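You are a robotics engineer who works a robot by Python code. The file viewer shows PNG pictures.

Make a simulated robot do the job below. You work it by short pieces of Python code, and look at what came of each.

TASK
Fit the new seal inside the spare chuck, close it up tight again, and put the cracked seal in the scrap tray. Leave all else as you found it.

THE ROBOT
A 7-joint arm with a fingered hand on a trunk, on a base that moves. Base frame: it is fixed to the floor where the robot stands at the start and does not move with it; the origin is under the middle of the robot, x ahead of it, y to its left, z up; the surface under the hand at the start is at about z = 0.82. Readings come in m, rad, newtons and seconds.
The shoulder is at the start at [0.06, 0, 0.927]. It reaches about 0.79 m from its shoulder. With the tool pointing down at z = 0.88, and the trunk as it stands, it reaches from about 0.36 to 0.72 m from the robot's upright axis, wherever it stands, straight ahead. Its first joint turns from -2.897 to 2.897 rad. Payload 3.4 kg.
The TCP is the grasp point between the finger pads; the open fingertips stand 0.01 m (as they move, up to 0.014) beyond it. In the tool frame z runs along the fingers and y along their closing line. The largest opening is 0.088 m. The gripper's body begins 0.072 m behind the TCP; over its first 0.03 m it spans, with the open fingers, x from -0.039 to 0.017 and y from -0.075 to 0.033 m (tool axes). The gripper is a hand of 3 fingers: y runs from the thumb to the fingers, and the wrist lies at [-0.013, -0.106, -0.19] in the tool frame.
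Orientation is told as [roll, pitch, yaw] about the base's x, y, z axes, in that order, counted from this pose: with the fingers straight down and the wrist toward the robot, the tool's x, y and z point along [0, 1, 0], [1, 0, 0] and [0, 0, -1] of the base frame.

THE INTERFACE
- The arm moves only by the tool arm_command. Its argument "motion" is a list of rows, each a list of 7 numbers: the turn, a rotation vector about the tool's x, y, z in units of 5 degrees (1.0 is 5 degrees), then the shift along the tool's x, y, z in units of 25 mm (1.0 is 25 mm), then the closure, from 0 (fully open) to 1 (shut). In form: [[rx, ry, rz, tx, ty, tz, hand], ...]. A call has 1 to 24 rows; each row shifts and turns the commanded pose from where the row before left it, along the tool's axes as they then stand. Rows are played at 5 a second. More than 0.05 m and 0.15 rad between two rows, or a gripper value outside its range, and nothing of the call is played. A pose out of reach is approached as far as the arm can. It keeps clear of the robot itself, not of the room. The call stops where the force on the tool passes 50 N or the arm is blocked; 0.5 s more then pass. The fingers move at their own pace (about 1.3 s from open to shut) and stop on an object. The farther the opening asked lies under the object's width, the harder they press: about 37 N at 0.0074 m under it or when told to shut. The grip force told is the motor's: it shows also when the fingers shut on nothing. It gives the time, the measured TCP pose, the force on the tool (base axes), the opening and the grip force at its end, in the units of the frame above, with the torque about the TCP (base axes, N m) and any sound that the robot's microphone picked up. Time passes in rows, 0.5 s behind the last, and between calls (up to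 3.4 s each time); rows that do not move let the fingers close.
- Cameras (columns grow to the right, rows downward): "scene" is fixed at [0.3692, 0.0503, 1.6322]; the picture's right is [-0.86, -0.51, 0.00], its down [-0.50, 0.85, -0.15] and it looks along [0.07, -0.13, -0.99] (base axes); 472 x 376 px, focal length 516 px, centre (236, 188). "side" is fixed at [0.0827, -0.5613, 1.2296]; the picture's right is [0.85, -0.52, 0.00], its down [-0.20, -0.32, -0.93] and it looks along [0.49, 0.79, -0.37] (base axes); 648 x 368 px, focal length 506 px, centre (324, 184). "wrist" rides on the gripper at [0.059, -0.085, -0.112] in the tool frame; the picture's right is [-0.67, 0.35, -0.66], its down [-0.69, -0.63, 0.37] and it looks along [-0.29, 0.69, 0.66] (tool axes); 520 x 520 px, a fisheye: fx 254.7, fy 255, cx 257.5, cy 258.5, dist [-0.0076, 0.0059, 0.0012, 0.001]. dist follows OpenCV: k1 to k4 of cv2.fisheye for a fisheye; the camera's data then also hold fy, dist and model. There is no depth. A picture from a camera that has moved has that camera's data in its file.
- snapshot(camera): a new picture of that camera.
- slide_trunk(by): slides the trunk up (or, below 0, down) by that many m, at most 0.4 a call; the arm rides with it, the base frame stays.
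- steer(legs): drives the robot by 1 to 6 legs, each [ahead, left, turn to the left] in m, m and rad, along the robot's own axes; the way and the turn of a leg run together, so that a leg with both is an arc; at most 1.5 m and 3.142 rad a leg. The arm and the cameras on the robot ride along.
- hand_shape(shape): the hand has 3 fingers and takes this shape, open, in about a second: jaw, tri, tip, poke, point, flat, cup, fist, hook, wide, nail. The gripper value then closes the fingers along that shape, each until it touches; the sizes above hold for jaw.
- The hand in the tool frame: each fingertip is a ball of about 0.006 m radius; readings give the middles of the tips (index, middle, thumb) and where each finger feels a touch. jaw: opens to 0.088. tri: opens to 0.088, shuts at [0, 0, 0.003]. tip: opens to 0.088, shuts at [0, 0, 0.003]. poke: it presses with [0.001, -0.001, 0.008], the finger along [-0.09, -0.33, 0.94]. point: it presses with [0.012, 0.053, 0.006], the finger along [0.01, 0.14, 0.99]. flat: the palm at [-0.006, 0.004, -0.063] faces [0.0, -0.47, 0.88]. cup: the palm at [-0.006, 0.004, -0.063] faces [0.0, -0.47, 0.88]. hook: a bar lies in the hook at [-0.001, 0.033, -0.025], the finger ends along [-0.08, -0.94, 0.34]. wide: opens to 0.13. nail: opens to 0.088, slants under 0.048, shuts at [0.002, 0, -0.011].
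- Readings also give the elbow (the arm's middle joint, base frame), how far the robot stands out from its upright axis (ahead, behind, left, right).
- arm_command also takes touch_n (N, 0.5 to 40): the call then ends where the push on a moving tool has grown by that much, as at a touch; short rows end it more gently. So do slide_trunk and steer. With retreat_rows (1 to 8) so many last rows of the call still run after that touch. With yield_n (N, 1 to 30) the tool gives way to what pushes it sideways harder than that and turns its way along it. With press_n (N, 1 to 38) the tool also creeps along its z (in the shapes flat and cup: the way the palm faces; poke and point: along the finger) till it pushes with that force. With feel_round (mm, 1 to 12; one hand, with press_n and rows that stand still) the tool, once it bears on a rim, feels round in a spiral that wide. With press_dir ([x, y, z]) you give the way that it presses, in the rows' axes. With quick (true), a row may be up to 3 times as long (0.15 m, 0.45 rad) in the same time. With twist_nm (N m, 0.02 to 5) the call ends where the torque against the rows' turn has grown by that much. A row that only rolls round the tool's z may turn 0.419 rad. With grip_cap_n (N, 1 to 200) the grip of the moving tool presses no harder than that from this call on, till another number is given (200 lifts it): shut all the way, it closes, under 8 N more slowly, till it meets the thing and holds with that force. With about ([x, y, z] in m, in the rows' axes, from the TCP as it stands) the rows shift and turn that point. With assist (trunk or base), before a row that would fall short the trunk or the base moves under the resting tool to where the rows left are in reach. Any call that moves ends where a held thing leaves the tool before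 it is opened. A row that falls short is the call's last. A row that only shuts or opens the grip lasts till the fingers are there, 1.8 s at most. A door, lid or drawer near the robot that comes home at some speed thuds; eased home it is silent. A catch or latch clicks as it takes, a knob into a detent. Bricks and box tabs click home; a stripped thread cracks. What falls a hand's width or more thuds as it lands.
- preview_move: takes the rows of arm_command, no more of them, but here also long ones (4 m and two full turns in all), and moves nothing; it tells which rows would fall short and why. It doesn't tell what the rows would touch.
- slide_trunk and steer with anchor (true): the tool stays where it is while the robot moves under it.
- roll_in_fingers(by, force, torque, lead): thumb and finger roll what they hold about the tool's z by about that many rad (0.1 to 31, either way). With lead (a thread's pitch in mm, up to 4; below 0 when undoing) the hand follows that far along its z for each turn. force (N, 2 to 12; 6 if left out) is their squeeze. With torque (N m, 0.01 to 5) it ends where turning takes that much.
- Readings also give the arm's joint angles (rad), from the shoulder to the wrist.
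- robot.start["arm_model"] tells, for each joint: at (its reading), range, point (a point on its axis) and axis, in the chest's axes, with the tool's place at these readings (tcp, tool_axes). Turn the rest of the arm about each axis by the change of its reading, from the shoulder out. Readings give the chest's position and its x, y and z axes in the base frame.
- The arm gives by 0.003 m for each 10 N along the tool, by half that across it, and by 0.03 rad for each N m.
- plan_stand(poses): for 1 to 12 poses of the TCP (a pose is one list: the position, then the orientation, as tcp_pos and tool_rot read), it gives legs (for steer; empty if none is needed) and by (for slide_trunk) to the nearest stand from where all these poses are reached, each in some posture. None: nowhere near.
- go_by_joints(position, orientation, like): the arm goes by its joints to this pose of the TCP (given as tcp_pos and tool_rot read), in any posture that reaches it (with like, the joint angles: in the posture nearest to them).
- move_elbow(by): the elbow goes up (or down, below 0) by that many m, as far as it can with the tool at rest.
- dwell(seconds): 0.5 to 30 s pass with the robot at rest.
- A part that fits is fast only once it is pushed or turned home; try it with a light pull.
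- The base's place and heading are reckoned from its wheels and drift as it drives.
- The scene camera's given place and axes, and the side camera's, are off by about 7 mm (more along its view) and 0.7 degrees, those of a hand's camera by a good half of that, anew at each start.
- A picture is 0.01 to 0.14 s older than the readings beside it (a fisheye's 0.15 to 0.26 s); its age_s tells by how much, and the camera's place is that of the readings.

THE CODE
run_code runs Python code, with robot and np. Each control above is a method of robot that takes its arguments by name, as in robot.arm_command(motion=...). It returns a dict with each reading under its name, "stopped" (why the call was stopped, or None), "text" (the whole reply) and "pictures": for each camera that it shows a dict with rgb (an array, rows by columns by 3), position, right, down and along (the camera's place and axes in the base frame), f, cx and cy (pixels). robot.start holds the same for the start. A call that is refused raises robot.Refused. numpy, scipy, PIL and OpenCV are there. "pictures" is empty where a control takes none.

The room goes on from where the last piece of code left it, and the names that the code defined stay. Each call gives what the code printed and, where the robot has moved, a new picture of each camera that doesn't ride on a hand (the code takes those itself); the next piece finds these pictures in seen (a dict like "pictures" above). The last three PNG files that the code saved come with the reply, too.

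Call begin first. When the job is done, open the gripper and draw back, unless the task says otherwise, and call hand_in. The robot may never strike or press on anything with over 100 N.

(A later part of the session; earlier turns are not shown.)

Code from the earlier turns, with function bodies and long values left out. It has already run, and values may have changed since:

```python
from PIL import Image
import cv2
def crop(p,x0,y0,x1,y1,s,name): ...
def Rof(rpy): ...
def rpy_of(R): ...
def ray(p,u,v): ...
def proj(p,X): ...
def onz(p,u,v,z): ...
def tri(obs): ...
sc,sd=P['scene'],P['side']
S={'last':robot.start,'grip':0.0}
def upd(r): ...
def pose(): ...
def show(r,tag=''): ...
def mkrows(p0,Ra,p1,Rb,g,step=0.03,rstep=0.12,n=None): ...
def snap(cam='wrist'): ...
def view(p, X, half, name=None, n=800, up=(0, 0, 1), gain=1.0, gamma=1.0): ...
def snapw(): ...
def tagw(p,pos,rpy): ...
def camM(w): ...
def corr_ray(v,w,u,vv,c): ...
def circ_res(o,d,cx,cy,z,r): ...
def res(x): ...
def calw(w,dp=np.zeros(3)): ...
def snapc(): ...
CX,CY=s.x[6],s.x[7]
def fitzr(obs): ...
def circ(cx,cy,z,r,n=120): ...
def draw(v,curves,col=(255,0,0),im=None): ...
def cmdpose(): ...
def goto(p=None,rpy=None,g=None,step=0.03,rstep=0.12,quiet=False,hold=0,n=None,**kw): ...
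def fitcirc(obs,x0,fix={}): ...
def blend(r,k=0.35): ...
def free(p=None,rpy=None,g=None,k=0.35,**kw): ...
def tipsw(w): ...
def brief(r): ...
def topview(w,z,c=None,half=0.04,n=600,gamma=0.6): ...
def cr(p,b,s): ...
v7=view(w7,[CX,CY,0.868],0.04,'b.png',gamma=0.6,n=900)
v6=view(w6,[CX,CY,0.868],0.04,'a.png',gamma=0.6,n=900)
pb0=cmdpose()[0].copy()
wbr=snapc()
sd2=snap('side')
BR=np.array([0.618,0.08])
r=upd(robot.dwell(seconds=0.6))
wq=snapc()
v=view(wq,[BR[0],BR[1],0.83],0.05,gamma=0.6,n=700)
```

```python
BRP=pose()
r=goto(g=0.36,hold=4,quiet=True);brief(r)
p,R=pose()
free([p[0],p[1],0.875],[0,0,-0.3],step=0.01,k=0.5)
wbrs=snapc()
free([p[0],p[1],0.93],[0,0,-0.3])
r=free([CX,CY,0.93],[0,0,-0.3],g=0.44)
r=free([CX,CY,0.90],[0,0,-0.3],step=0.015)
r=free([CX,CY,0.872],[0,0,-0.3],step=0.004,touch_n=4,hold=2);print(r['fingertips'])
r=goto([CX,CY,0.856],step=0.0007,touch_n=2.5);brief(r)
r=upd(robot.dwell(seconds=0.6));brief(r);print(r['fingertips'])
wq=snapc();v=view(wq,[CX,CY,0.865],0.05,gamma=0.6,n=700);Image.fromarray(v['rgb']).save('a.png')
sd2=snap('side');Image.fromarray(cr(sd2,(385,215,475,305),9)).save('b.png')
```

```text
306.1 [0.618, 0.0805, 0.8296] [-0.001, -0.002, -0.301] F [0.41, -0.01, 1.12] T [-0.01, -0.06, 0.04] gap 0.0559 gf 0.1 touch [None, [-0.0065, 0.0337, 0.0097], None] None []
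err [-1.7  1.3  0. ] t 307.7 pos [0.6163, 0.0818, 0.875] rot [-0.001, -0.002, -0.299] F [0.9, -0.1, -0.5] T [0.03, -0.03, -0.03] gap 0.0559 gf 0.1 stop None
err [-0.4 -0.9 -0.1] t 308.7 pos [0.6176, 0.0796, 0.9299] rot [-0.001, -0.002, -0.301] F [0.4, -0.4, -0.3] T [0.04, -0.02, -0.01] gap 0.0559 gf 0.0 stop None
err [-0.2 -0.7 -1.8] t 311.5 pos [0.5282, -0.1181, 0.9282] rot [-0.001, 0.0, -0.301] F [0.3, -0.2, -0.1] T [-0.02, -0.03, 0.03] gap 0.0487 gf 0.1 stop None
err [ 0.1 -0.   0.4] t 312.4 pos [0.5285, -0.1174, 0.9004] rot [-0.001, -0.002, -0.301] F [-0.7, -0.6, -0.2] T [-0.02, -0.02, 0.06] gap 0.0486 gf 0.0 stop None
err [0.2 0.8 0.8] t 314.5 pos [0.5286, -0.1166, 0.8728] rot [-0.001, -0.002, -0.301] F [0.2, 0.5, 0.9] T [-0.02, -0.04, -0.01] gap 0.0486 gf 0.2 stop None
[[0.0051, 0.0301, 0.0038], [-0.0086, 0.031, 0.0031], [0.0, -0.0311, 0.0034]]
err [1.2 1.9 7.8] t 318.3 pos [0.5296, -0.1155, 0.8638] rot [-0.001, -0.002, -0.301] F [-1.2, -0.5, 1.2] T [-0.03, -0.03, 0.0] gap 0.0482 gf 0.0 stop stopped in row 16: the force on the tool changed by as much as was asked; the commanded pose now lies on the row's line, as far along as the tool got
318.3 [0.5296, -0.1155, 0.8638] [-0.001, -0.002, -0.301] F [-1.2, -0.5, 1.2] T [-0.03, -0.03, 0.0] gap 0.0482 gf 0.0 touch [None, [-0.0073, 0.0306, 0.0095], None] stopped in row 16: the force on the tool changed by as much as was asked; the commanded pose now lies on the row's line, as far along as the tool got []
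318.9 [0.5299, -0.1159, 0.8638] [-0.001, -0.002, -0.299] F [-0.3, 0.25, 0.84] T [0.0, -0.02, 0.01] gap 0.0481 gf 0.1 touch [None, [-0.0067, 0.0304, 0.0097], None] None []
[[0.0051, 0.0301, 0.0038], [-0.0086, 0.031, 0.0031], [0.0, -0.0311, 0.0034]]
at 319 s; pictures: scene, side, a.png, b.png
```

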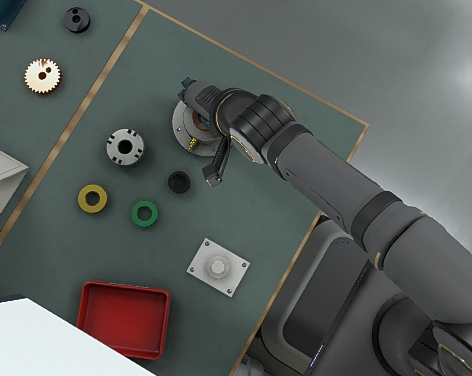

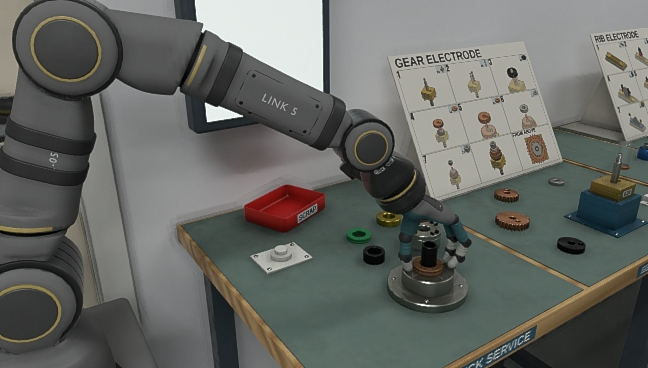

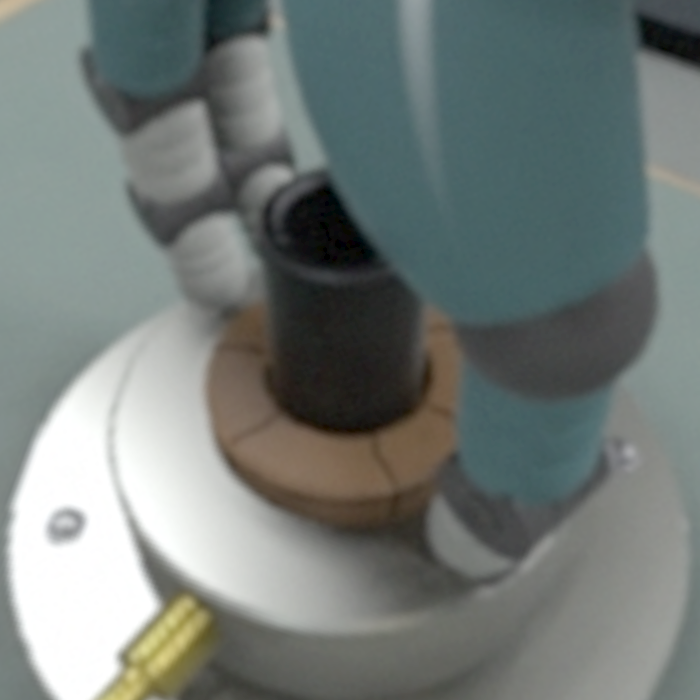

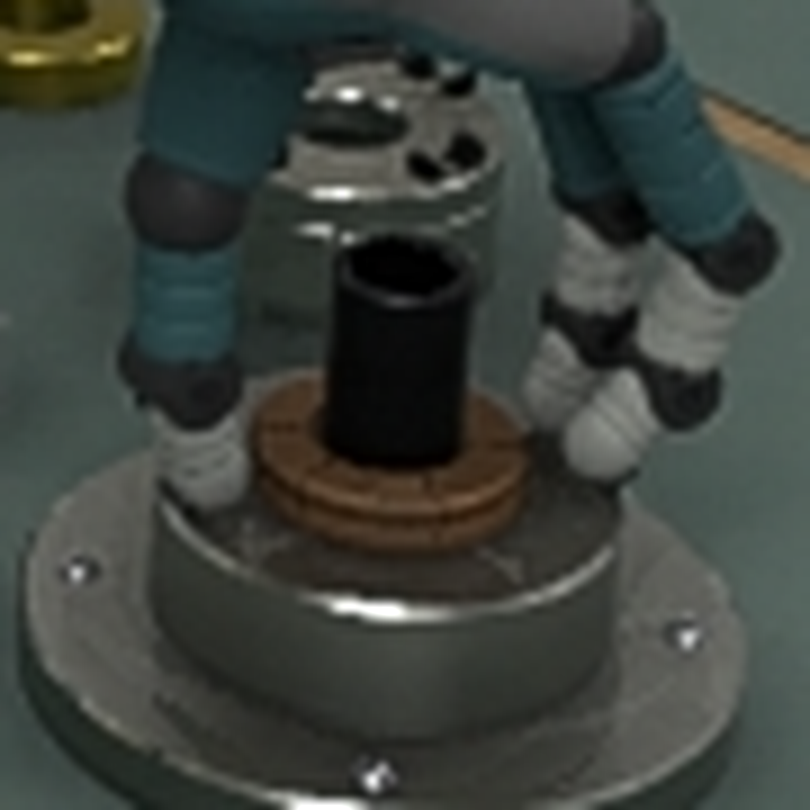

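```python
r=goto(g=1.0,hold=5,grip_cap_n=9,quiet=True);brief(r);print(r['fingertips'])
ps0=pose()[0].copy();S['cmd']=None
r=goto(ps0+[0,0,0.007],step=0.001,touch_n=6,hold=3,quiet=True);brief(r)
wq=snapc();v=view(wq,[CX,CY,0.865],0.05,gamma=0.6,n=700);Image.fromarray(v['rgb']).save('a.png')
sd2=snap('side');Image.fromarray(cr(sd2,(385,215,475,305),9)).save('b.png')
```

```text
320.7 [0.5282, -0.1182, 0.8642] [-0.001, -0.002, -0.301] F [0.33, -0.09, 0.96] T [-0.01, -0.01, -0.01] gap 0.0354 gf 9.0 touch [[0.0052, 0.0198, 0.0039], [-0.0085, 0.0182, 0.0031], [0.0009, -0.0226, 0.003]] None []
[[0.0044, 0.0225, 0.0027], [-0.0106, 0.0212, 0.0034], [-0.0003, -0.0261, 0.0031]]
323.1 [0.5288, -0.1172, 0.8703] [-0.001, 0.0, -0.301] F [1.24, -0.9, -0.79] T [0.02, -0.02, 0.01] gap 0.0354 gf 8.9 touch [[0.0042, 0.0198, 0.0022], [-0.0079, 0.0177, 0.0035], [-0.0007, -0.0224, 0.0024]] None []
at 323 s; pictures: scene, side, a.png, b.png
```

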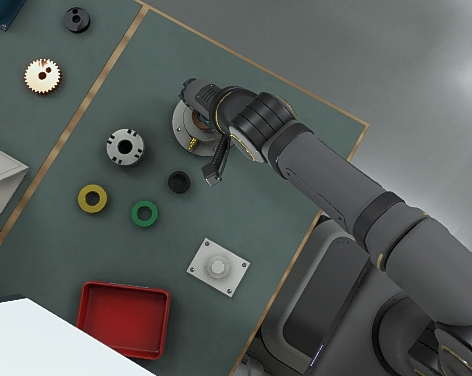

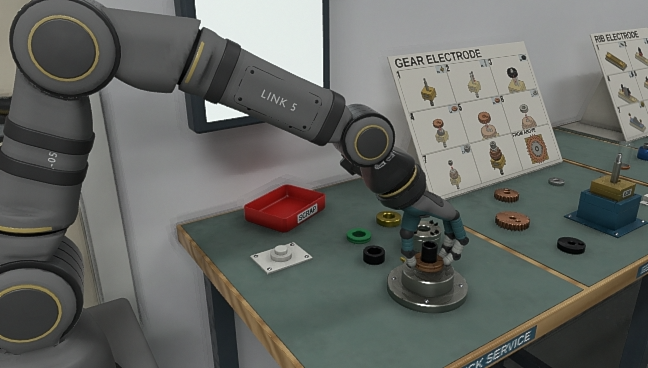

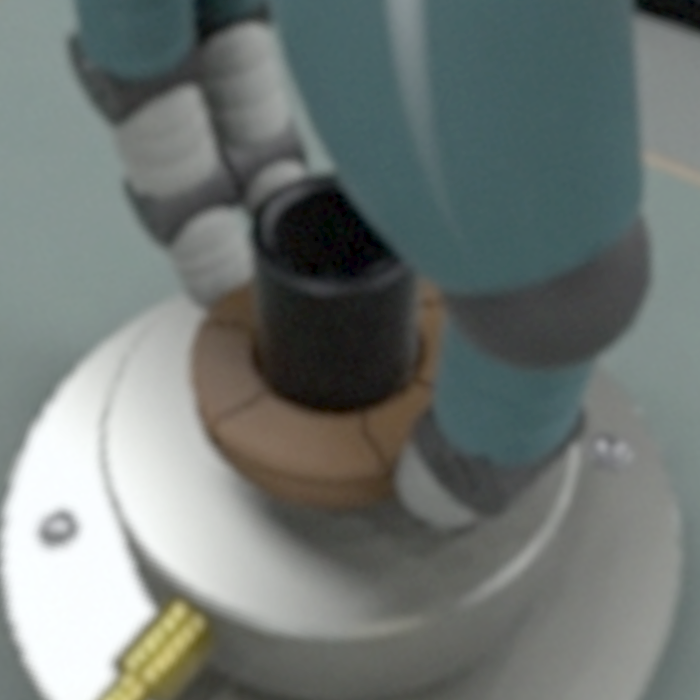

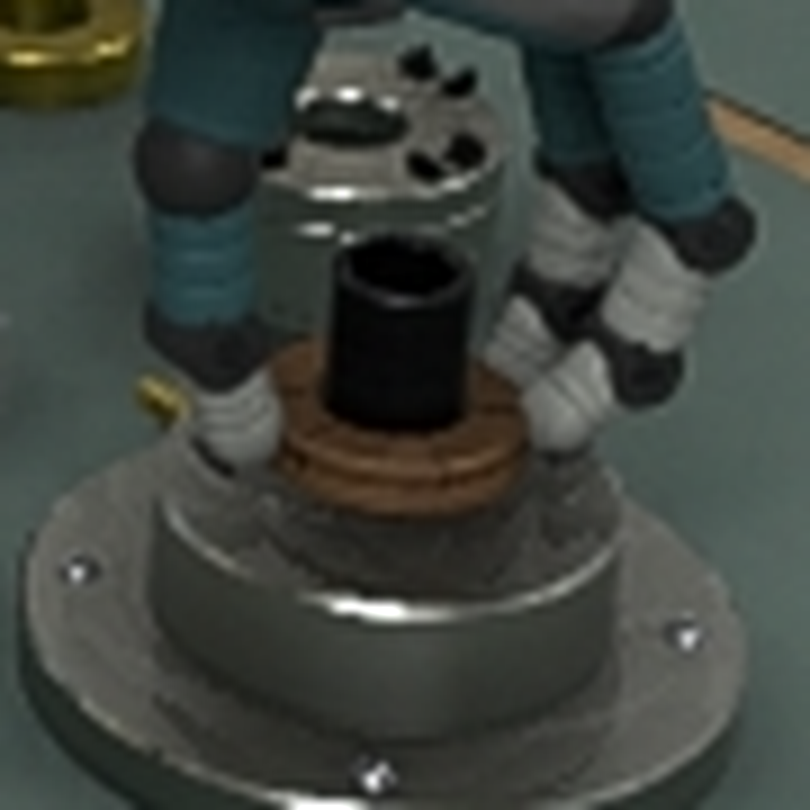

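```python
ps1=ps0+[0.0008,-0.0004,0]
for dz in (0.015,0.028,0.041):
    r=goto(ps1+[0,0,dz],step=0.002,touch_n=5,hold=4,quiet=True);brief(r)
    if r['stopped']:break
wold=snapc();v=view(wold,[CX,CY,0.893],0.05,gamma=0.6,n=700);Image.fromarray(v['rgb']).save('a.png')
sdold=snap('side');Image.fromarray(cr(sdold,(385,205,475,295),9)).save('b.png')
print(cmdpose()[0])
```

```text
325.1 [0.5299, -0.118, 0.8786] [-0.001, -0.002, -0.301] F [-0.26, -0.04, -0.14] T [-0.02, -0.02, 0.01] gap 0.0356 gf 9.0 touch [[0.005, 0.0188, 0.0031], [-0.0084, 0.0181, 0.0026], [-0.0002, -0.022, 0.0024]] None []
327.5 [0.5295, -0.1175, 0.892] [-0.001, 0.0, -0.301] F [0.39, -0.08, -0.27] T [0.0, 0.01, 0.0] gap 0.0356 gf 9.2 touch [[0.0051, 0.0189, 0.0031], [-0.0082, 0.0176, 0.0031], [0.0002, -0.0214, 0.003]] None []
329.9 [0.5299, -0.1169, 0.9056] [-0.001, -0.002, -0.301] F [-0.09, 0.15, -0.07] T [-0.01, 0.02, 0.02] gap 0.0341 gf 9.2 touch [[0.0036, 0.019, 0.0033], [-0.0083, 0.0177, 0.0036], [0.0011, -0.0221, 0.0035]] None []
[ 0.529  -0.1186  0.9052]
at 330 s; pictures: scene, side, a.png, b.png
```

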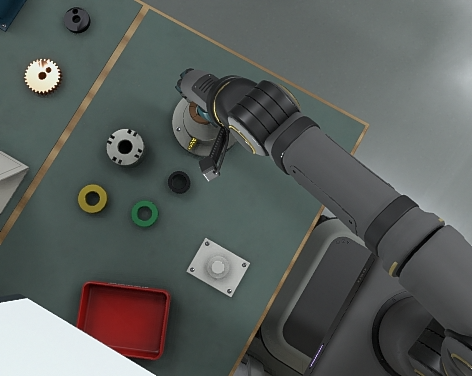

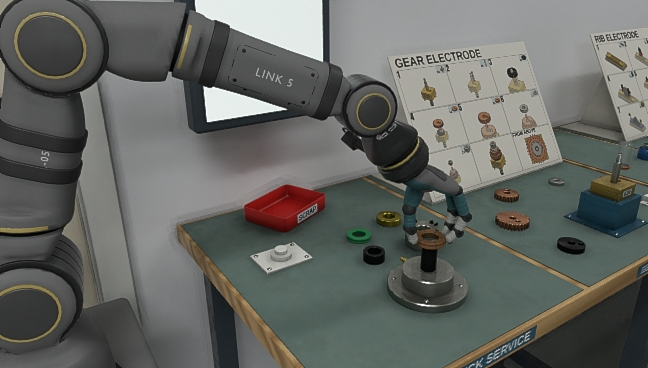

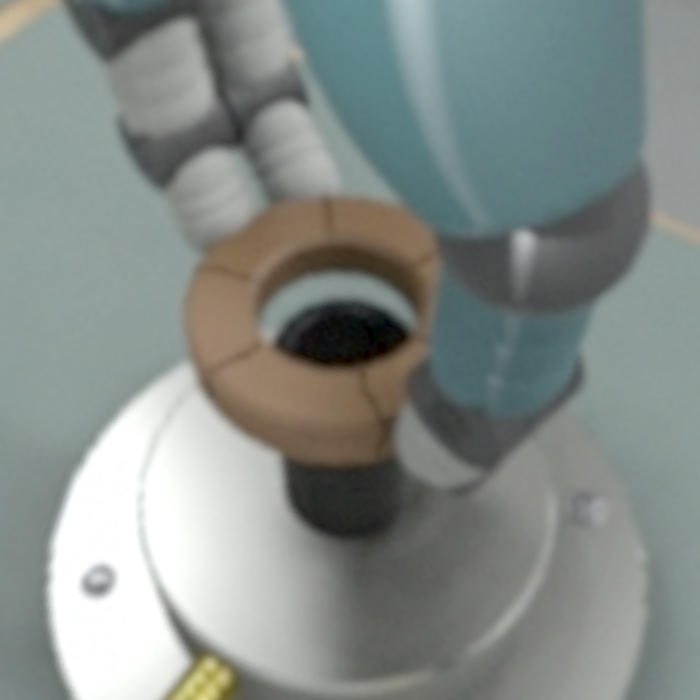

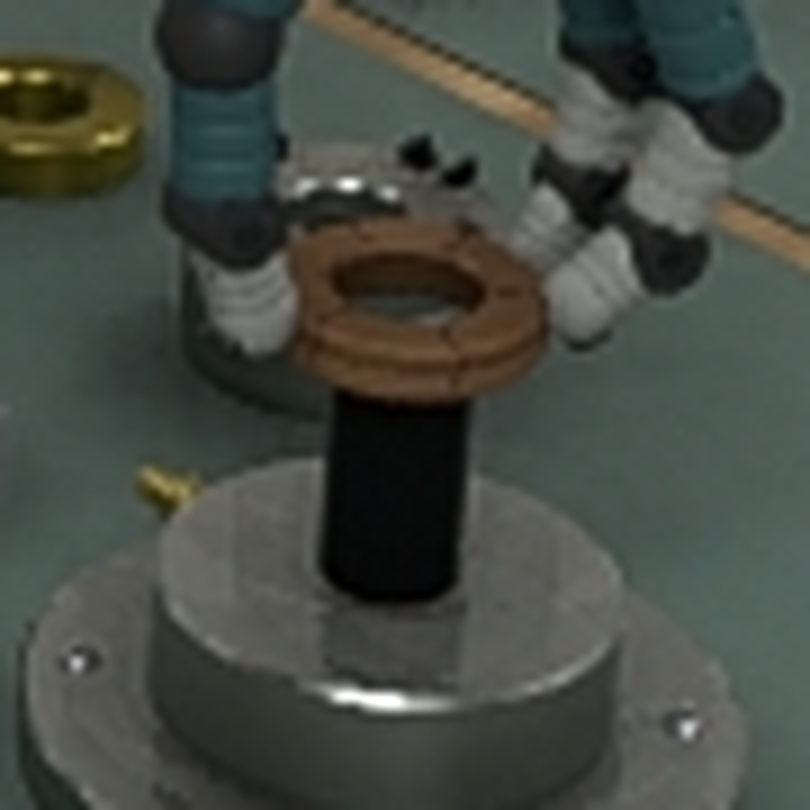

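```python
free([0.529,-0.118,0.93],[0,0,-0.3],step=0.01)
free([0.52,0.0,0.93],[0,0,0.3],step=0.02)
free([0.52,0.02,0.93],[0,0,1.2],step=0.02,hold=3)
wm=snapc()
crop(wm,0,0,520,520,2,'a.png')
crop(sc,0,250,220,376,5,'b.png')
crop(sd,160,0,380,250,4,'c.png')
print(tri([(sc,27,297),(sd,330,108)]))
```

```text
err [ 0.7 -0.2  0.7] t 331.0 pos [0.5297, -0.1182, 0.9307] rot [-0.001, -0.002, -0.301] F [0.3, -0.3, -0.3] T [0.04, 0.0, 0.03] gap 0.0338 gf 9.0 stop None
err [0.1 1.6 2.6] t 332.9 pos [0.5201, 0.0016, 0.9326] rot [0.004, 0.004, 0.301] F [-0.3, 0.6, 0.5] T [0.04, 0.04, 0.01] gap 0.0336 gf 9.5 stop None
err [ 0.7  0.5 -0.8] t 335.1 pos [0.5207, 0.0205, 0.9292] rot [0.001, -0.001, 1.196] F [-0.3, 0.3, 0.3] T [-0.01, -0.02, 0.0] gap 0.0349 gf 9.3 stop None
(array([0.5644, 0.2059, 1.0133]), [0.0031, 0.0031])
at 335 s; pictures: scene, side, a.png, b.png, c.png
```

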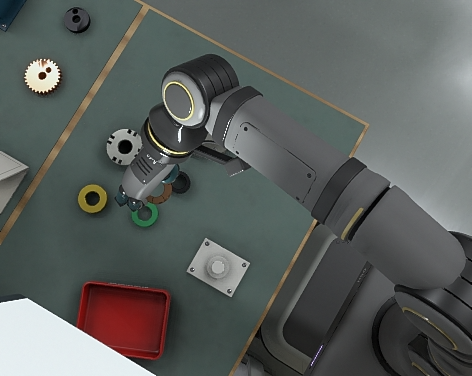

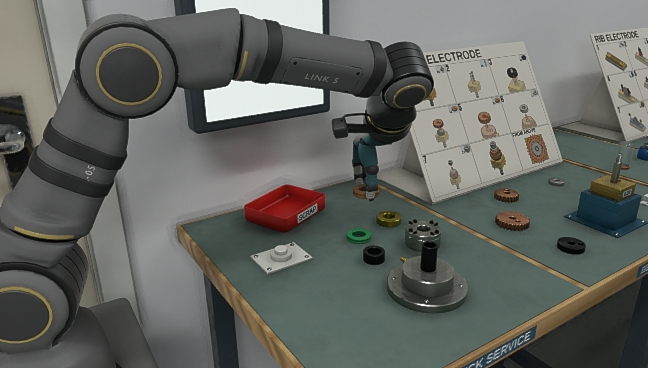

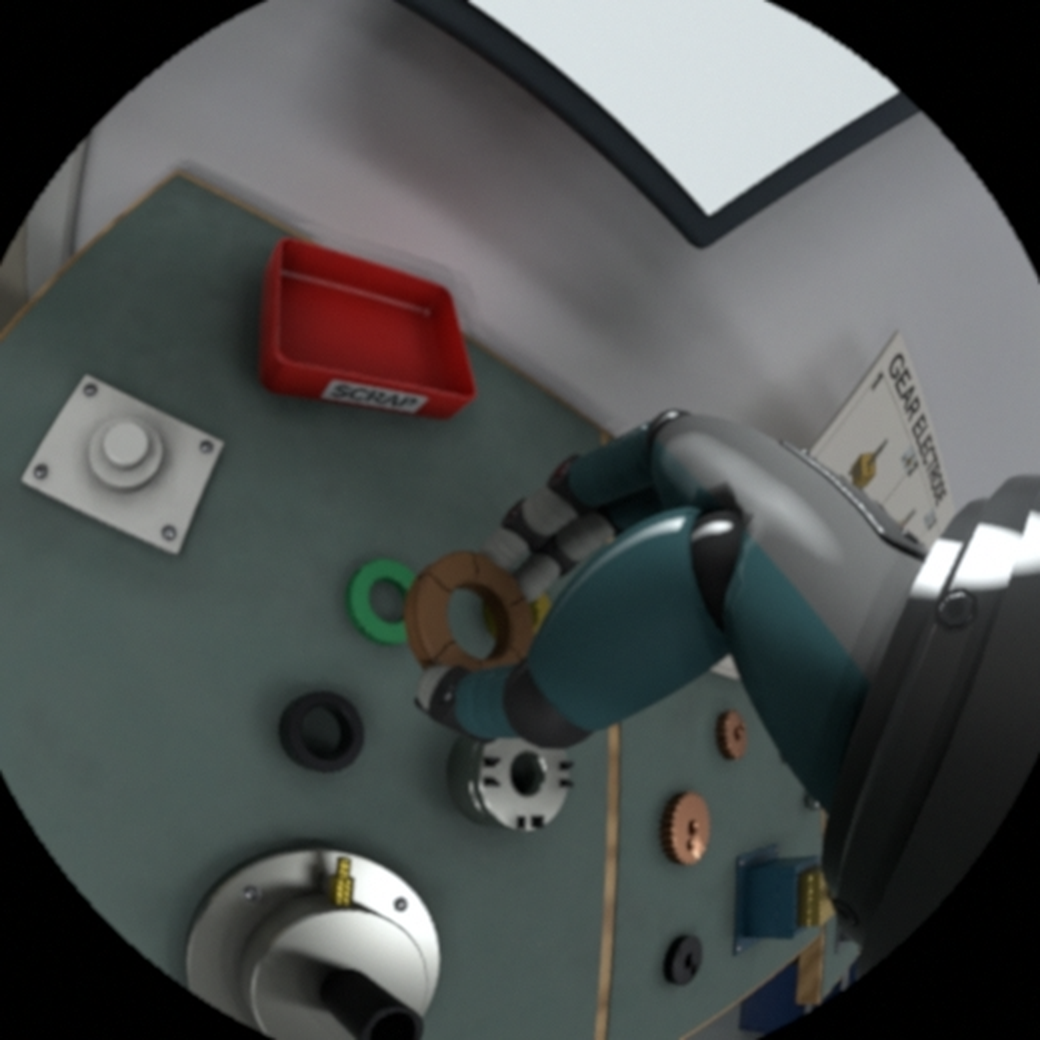

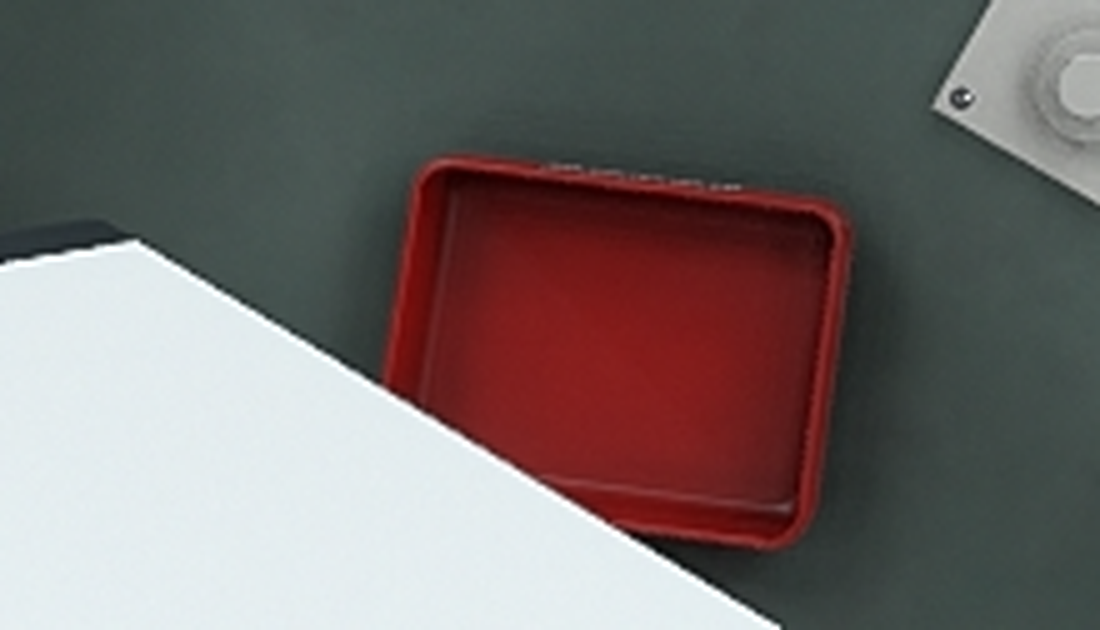

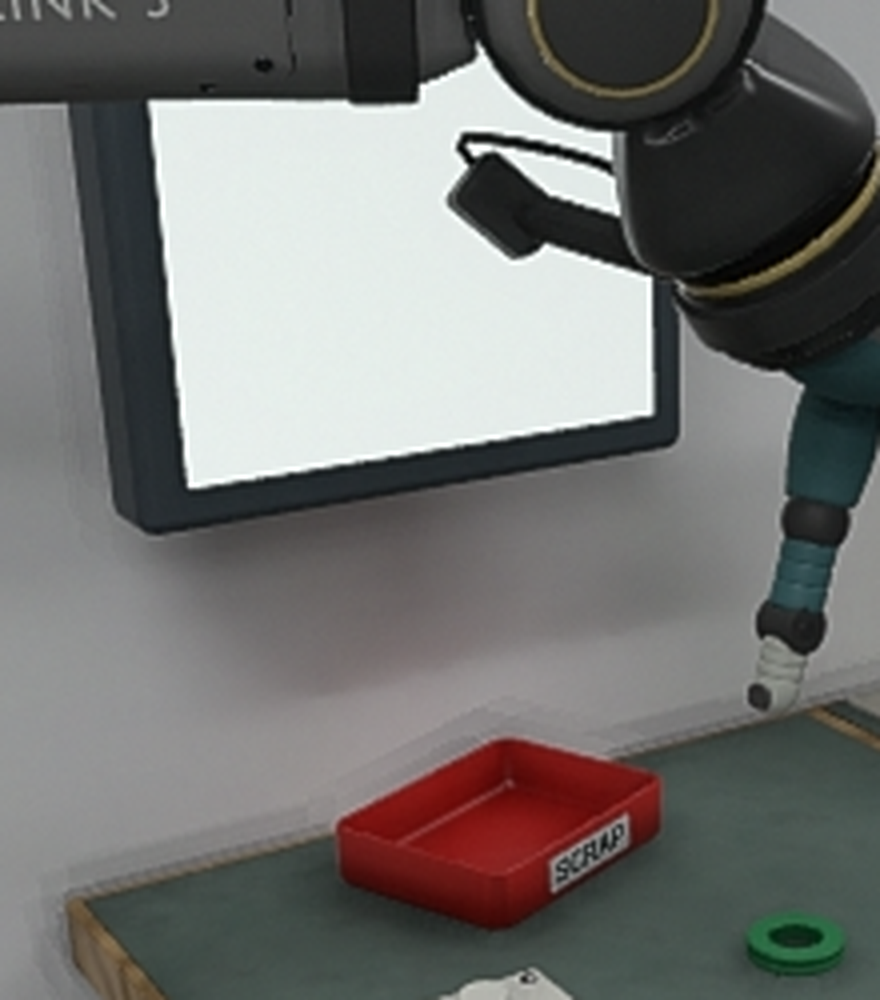

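```python
print('screen corner',tri([(wm,708/2,215/2),(sd,160+654/4,414/4)]))
Xc=tri([(wm,708/2,215/2),(sd,160+654/4,414/4)])[0]
for nm,(p,u,v) in {'scene':(sc,27.5,298),'side BL':(sd,160+188/4,490/4),'scene2':(sc,155,375)}.items():
    o,d=ray(p,u,v);print(nm,o+d*(Xc[1]-o[1])/d[1])
cs=[tri([(wm,277/2,362/2),(sc,845/5,250+207/5),(sd,160+495/4,873/4)]),
tri([(wm,473/2,393/2),(sc,425/5,250+162/5),(sd,160+660/4,778/4)]),
tri([(wm,283/2,240/2),(sc,797/5,250+543/5),(sd,160+338/4,828/4)]),
tri([(wm,445/2,287/2),(sd,160+510/4,740/4)])]
for c in cs:print(c)
print(np.mean([c[0] for c in cs],0))
print('table back edge',onz(wm,180/2,175/2,0.82),onz(wm,605/2,437/2,0.82))
```

```text
screen corner (array([0.5713, 0.2335, 1.0159]), [0.0003, 0.0003])
scene [0.5915 0.2335 0.9129]
side BL [0.3447 0.2335 1.0111]
scene2 [0.3887 0.2335 0.9024]
(array([0.4354, 0.1359, 0.8519]), [0.0036, 0.0014, 0.0036])
(array([0.5473, 0.1873, 0.8533]), [0.0007, 0.0019, 0.0012])
(array([0.3988, 0.2254, 0.8472]), [0.0028, 0.0022, 0.0011])
(array([0.5091, 0.2697, 0.8521]), [0.0001, 0.0001])
[0.4727 0.2046 0.8511]
table back edge [0.301  0.2706 0.82  ] [0.7075 0.2782 0.82  ]
at 335 s; pictures: none, as the robot has not moved
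```

```python
print('screen corner',tri([(wm,708/2,215/2),(sd,160+654/4,414/4),(sc,27.5,298)]))
free([0.49,0.09,0.90],[0,0,1.05],step=0.02)
r=free([0.475,0.14,0.874],[0,0,1.05],step=0.01,touch_n=4,hold=3)
wm2=snapc()
crop(wm2,0,0,520,520,2,'a.png')
```

```text
screen corner (array([0.5575, 0.2071, 1.0204]), [0.0023, 0.0031, 0.0013])
err [ 0.1  0.5 -0.4] t 336.7 pos [0.4901, 0.0905, 0.8996] rot [0.001, 0.002, 1.051] F [0.6, -0.3, -0.2] T [-0.02, 0.0, -0.02] gap 0.0349 gf 9.4 stop None
err [ 0.7 -0.8 -0.2] t 339.9 pos [0.4757, 0.1392, 0.8738] rot [0.001, 0.002, 1.051] F [-0.1, 0.0, -0.1] T [-0.01, -0.01, 0.0] gap 0.035 gf 8.7 stop None
at 340 s; pictures: scene, side, a.png
```

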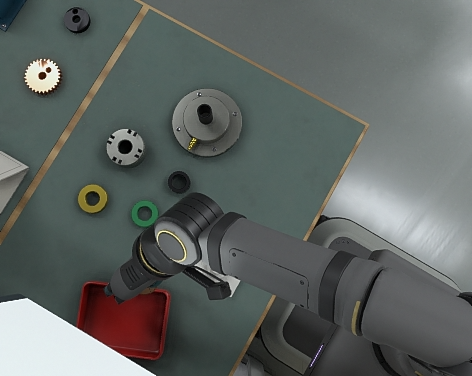

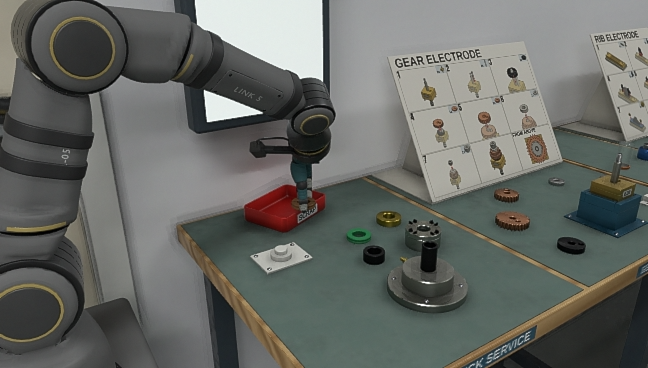

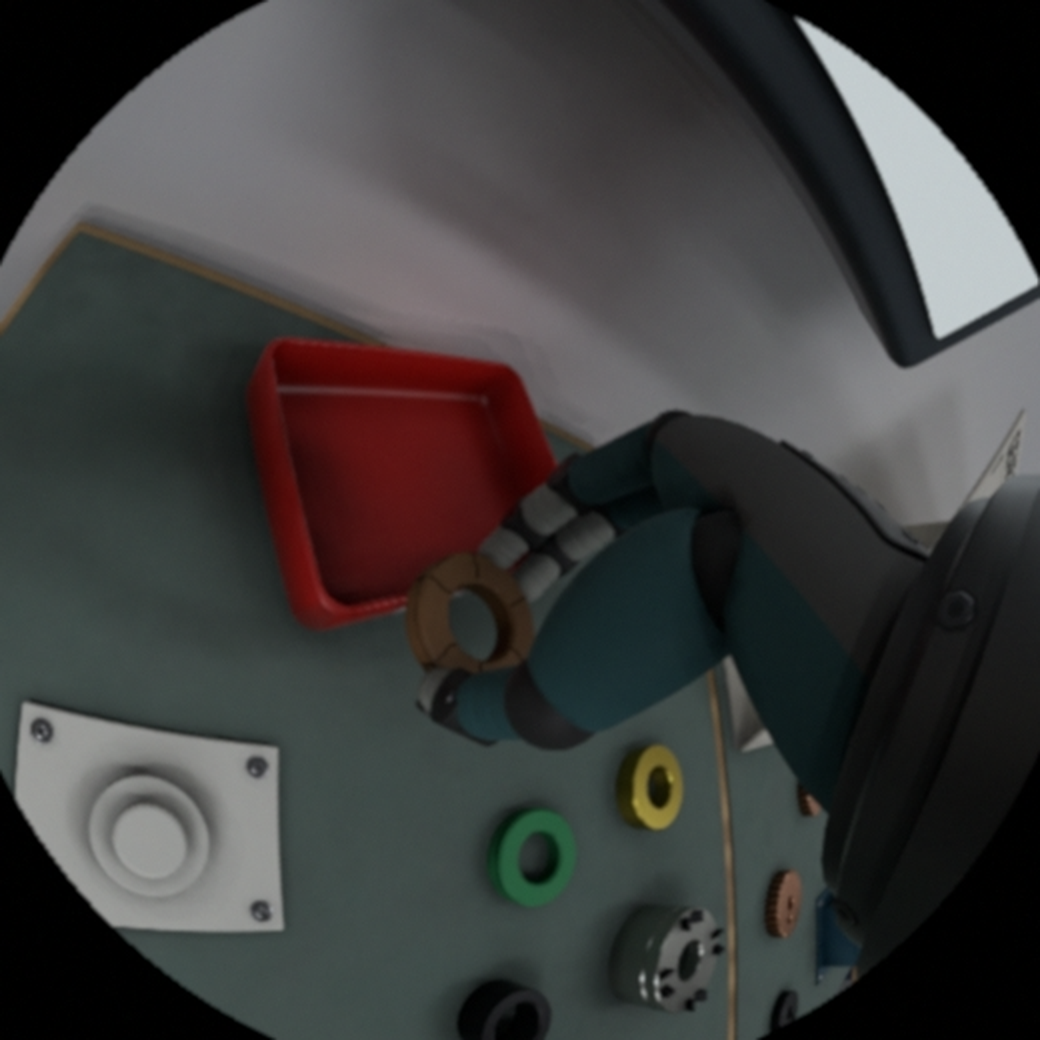

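```python
print('screen',tri([(wm,708/2,215/2),(wm2,938/2,340/2)]),'bezel',tri([(wm,703/2,247/2),(wm2,905/2,367/2)]))
cs2=[tri([(wm,277/2,362/2),(wm2,322/2,612/2)]),tri([(wm,283/2,240/2),(wm2,275/2,343/2)]),tri([(wm,445/2,287/2),(wm2,513/2,368/2)])]
print(cs2)
print([onz(wm2,u/2,v/2,0.851) for u,v in [(322,612),(275,343),(513,368)]])
r=free([0.474,0.188,0.872],[0,0,1.05],step=0.006,touch_n=3,hold=2)
if not r['stopped']:
    r=free([0.473,0.197,0.85],[0,0,1.05],step=0.004,touch_n=3,hold=2)
wm3=snapc()
crop(wm3,60,150,360,450,3,'a.png')
```

```text
screen (array([0.5591, 0.2081, 1.0183]), [0.0002, 0.0002]) bezel (array([0.5765, 0.2156, 1.0038]), [0.0002, 0.0002])
[(array([0.4381, 0.1417, 0.8433]), [0.0009, 0.0009]), (array([0.4016, 0.2288, 0.8453]), [0.0007, 0.0007]), (array([0.5098, 0.2729, 0.8506]), [0.0003, 0.0003])]
[array([0.4346, 0.1389, 0.851 ]), array([0.4016, 0.2242, 0.851 ]), array([0.5098, 0.2728, 0.851 ])]
err [-0.7  0.2  0.4] t 342.4 pos [0.4733, 0.1882, 0.8724] rot [0.001, 0.002, 1.051] F [0.1, 0.5, -0.9] T [-0.02, 0.0, 0.03] gap 0.035 gf 8.9 stop None
err [0.6 0.4 0.7] t 344.2 pos [0.4736, 0.1974, 0.8507] rot [0.001, 0.002, 1.051] F [-0.5, -0.5, -0.1] T [0.0, 0.0, 0.0] gap 0.0349 gf 8.7 stop None
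at 344 s; pictures: scene, side, a.png
```

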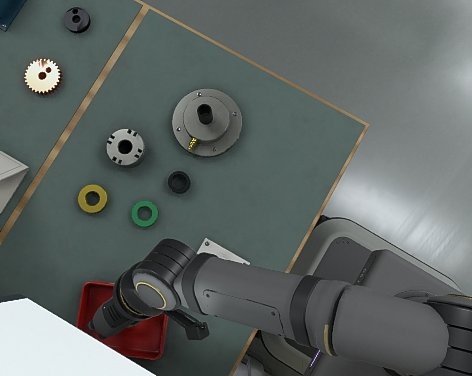

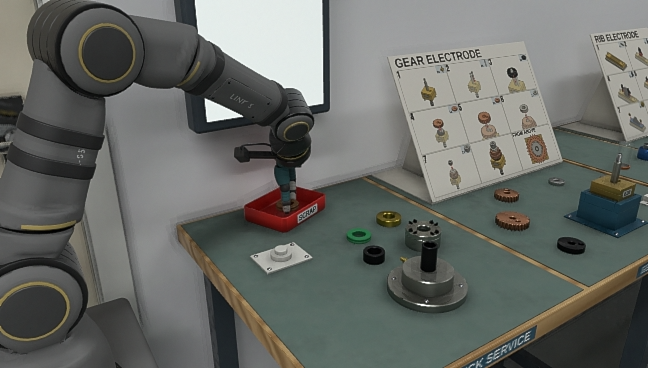

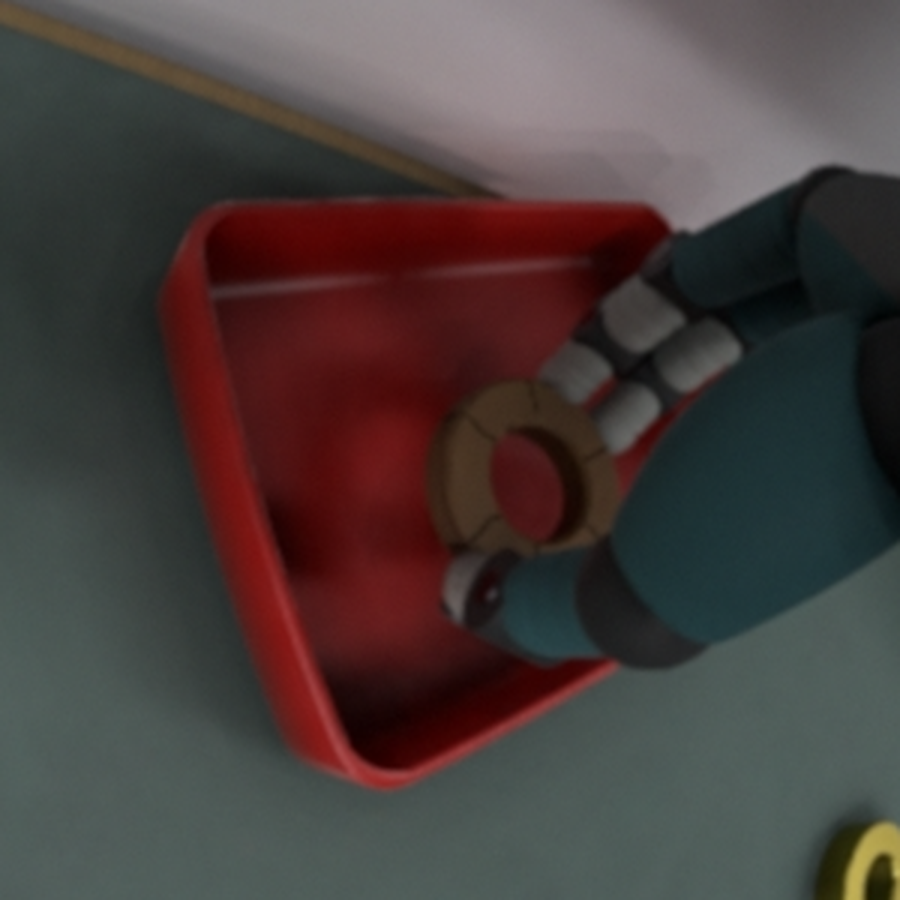

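```python
r=goto([0.473,0.199,0.828],step=0.001,touch_n=2.5);brief(r)
r=goto(g=0.47,hold=4,quiet=True);brief(r)
p,R=pose();S['cmd']=None
r=free([0.473,0.197,0.856],[0,0,1.05],step=0.004,touch_n=4)
r=free([0.474,0.188,0.872],[0,0,1.05],step=0.006,touch_n=4)
r=free([0.475,0.13,0.876],[0,0,1.05],step=0.015)
wq=snapc();crop(wq,60,120,360,420,3,'a.png')
r=free([0.51,0.06,0.91],[0,0,1.05],step=0.02)
```

```text
err [1.4 1.3 5.3] t 348.8 pos [0.4744, 0.2003, 0.8333] rot [0.001, 0.002, 1.051] F [0.0, 0.5, 0.9] T [-0.02, -0.02, 0.01] gap 0.035 gf 9.4 stop stopped in row 20: the force on the tool changed by as much as was asked; the commanded pose now lies on the row's line, as far along as the tool got
348.8 [0.4744, 0.2003, 0.8333] [0.001, 0.002, 1.051] F [0.0, 0.5, 0.9] T [-0.02, -0.02, 0.01] gap 0.035 gf 9.4 touch [[0.0037, 0.019, 0.0028], [-0.008, 0.0178, 0.0043], [-0.0001, -0.0229, 0.0036]] stopped in row 20: the force on the tool changed by as much as was asked; the commanded pose now lies on the row's line, as far along as the tool got []
350.8 [0.4746, 0.2003, 0.8334] [0.001, 0.001, 1.051] F [-0.09, -0.04, 1.14] T [0.04, -0.01, -0.01] gap 0.0471 gf 0.1 touch [None, [-0.0075, 0.0279, 0.0097], None] None []
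err [-0.3 -0.7 -0.5] t 352.6 pos [0.4727, 0.1963, 0.8555] rot [0.001, 0.002, 1.051] F [0.6, 0.1, -0.3] T [-0.01, -0.01, 0.0] gap 0.0469 gf 0.0 stop None
err [-2.3  0.4  0.3] t 354.0 pos [0.4717, 0.1884, 0.8723] rot [0.001, 0.002, 1.051] F [-0.1, 0.4, 0.2] T [0.0, 0.03, 0.0] gap 0.0469 gf 0.0 stop None
err [-0.6 -0.7  0.6] t 355.4 pos [0.4744, 0.1293, 0.8766] rot [-0.006, -0.007, 1.052] F [0.5, -1.0, 0.0] T [0.0, 0.01, -0.04] gap 0.0469 gf 0.1 stop None
err [-1.  -0.8 -0.9] t 357.0 pos [0.509, 0.0592, 0.9091] rot [0.003, -0.001, 1.046] F [0.4, 0.2, -0.4] T [-0.01, 0.01, -0.06] gap 0.0469 gf 0.0 stop None
at 357 s; pictures: scene, side, a.png
```

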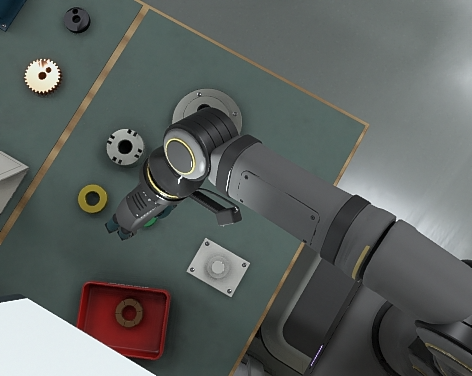

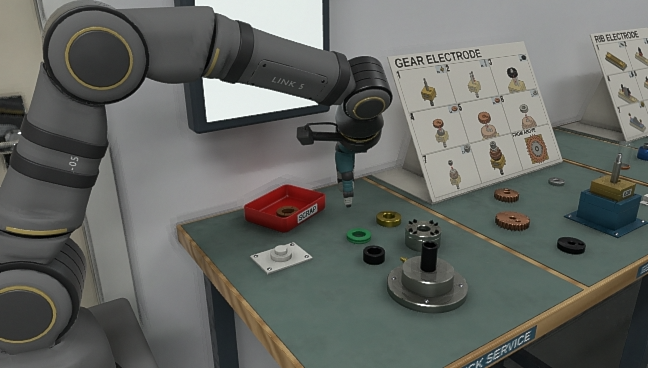

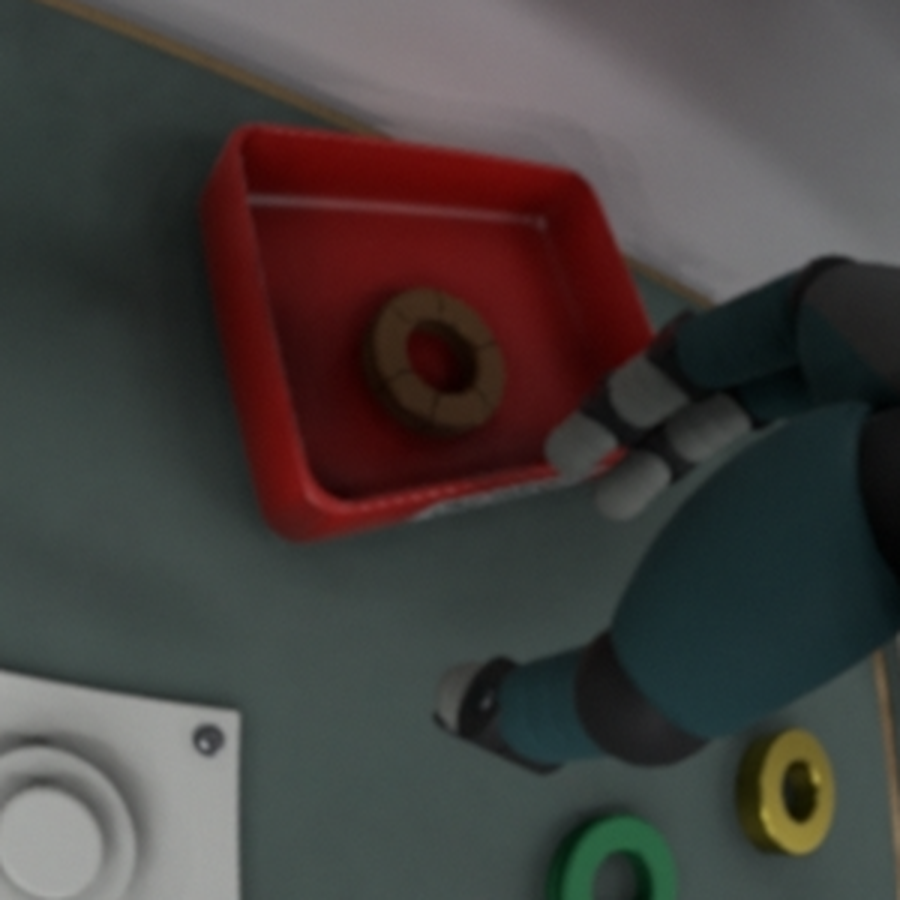

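```python
SE=np.array([0.536,0.0577])
free([0.536,0.04,0.91],[0,0,-0.3],g=0.40)
r=free([SE[0]+0.001,SE[1],0.86],[0,0,-0.3],step=0.015,hold=3)
wq=snapc()
im1=topview(wq,0.828,c=SE,half=0.035,n=700)
cv2.circle(im1,(350,350),205,(255,0,0),1);cv2.circle(im1,(350,350),115,(255,0,0),1)
Image.fromarray(im1).save('a.png')
```

```text
err [ 0.5 -2.2  0.1] t 360.0 pos [0.5365, 0.0378, 0.9101] rot [0.004, 0.002, -0.306] F [-0.2, -0.4, 0.1] T [0.03, -0.02, 0.03] gap 0.0533 gf 0.1 stop None
err [ 0.6  0.5 -0.6] t 361.5 pos [0.5376, 0.0582, 0.8594] rot [0.001, 0.001, -0.297] F [-0.3, -0.4, -0.5] T [0.03, 0.0, -0.01] gap 0.0533 gf 0.1 stop None
at 362 s; pictures: scene, side, a.png
```

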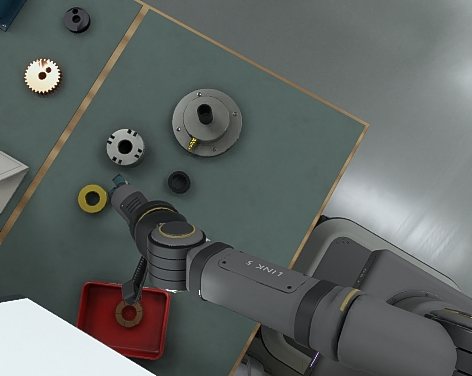

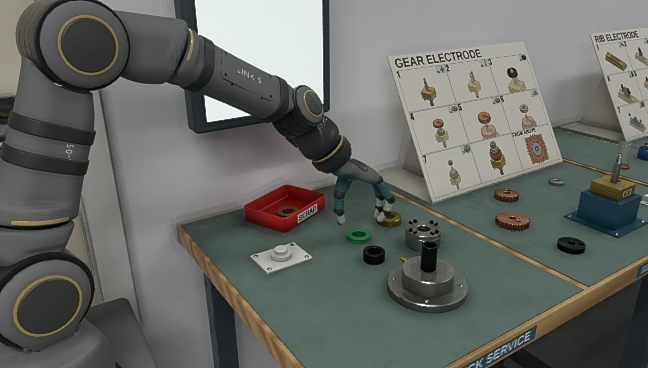

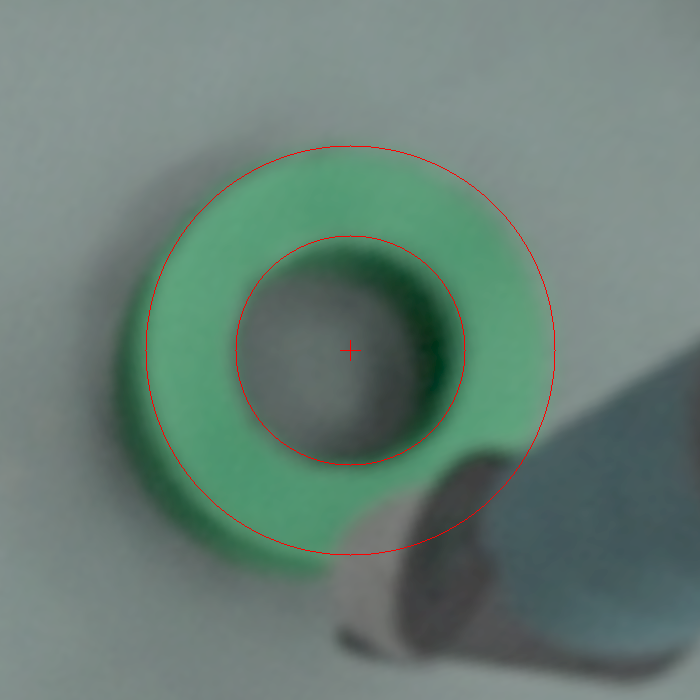

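```python
r=free([0.5365,0.0583,0.838],[0,0,-0.3],step=0.005,g=0.44)
r=goto([0.5365,0.0583,0.822],step=0.0007,touch_n=2.5);brief(r)
r=goto(g=1.0,hold=5,grip_cap_n=9,quiet=True);brief(r);print(r['fingertips'])
pn0=pose()[0].copy();S['cmd']=None
r=goto(pn0+[0,0,0.012],step=0.002,hold=3,quiet=True);brief(r)
wnew=snapc();v=view(wnew,wnew['tcp'],0.04,gamma=0.6,n=700);v2_=view(wold,wold['tcp'],0.04,gamma=0.6,n=700);Image.fromarray(np.hstack([v['rgb'],v2_['rgb']])).save('a.png')
sd2=snap('side');Image.fromarray(cr(sd2,(315,185,405,275),9)).save('b.png')
```

```text
err [0.5 0.9 0.7] t 363.0 pos [0.537, 0.0592, 0.8387] rot [0.001, 0.001, -0.297] F [-0.3, -0.7, -0.3] T [0.01, 0.01, -0.02] gap 0.0487 gf 0.1 stop None
err [-0.9 -0.5  7.4] t 366.8 pos [0.5356, 0.0578, 0.8294] rot [0.001, -0.001, -0.297] F [0.6, -0.1, 1.0] T [-0.02, -0.02, -0.02] gap 0.0491 gf 0.0 stop stopped in row 16: the force on the tool changed by as much as was asked; the commanded pose now lies on the row's line, as far along as the tool got
366.8 [0.5356, 0.0578, 0.8294] [0.001, -0.001, -0.297] F [0.6, -0.1, 1.0] T [-0.02, -0.02, -0.02] gap 0.0491 gf 0.0 touch [None, [-0.0076, 0.03, 0.0095], None] stopped in row 16: the force on the tool changed by as much as was asked; the commanded pose now lies on the row's line, as far along as the tool got []
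368.5 [0.5355, 0.0575, 0.8294] [0.001, -0.001, -0.297] F [0.53, 0.0, 1.44] T [0.01, -0.06, 0.0] gap 0.0355 gf 8.5 touch [[0.0048, 0.0208, 0.004], [-0.008, 0.019, 0.003], [0.0002, -0.0222, 0.0027]] None []
[[0.0052, 0.0225, 0.0026], [-0.0105, 0.0228, 0.0037], [0.0007, -0.0266, 0.0016]]
370.6 [0.5364, 0.0579, 0.8415] [0.001, 0.001, -0.297] F [-0.21, -0.21, 0.21] T [0.02, -0.02, 0.01] gap 0.0355 gf 9.2 touch [[0.0047, 0.0193, 0.003], [-0.008, 0.0193, 0.003], [0.0, -0.0222, 0.0021]] None []
at 371 s; pictures: scene, side, a.png, b.png
```

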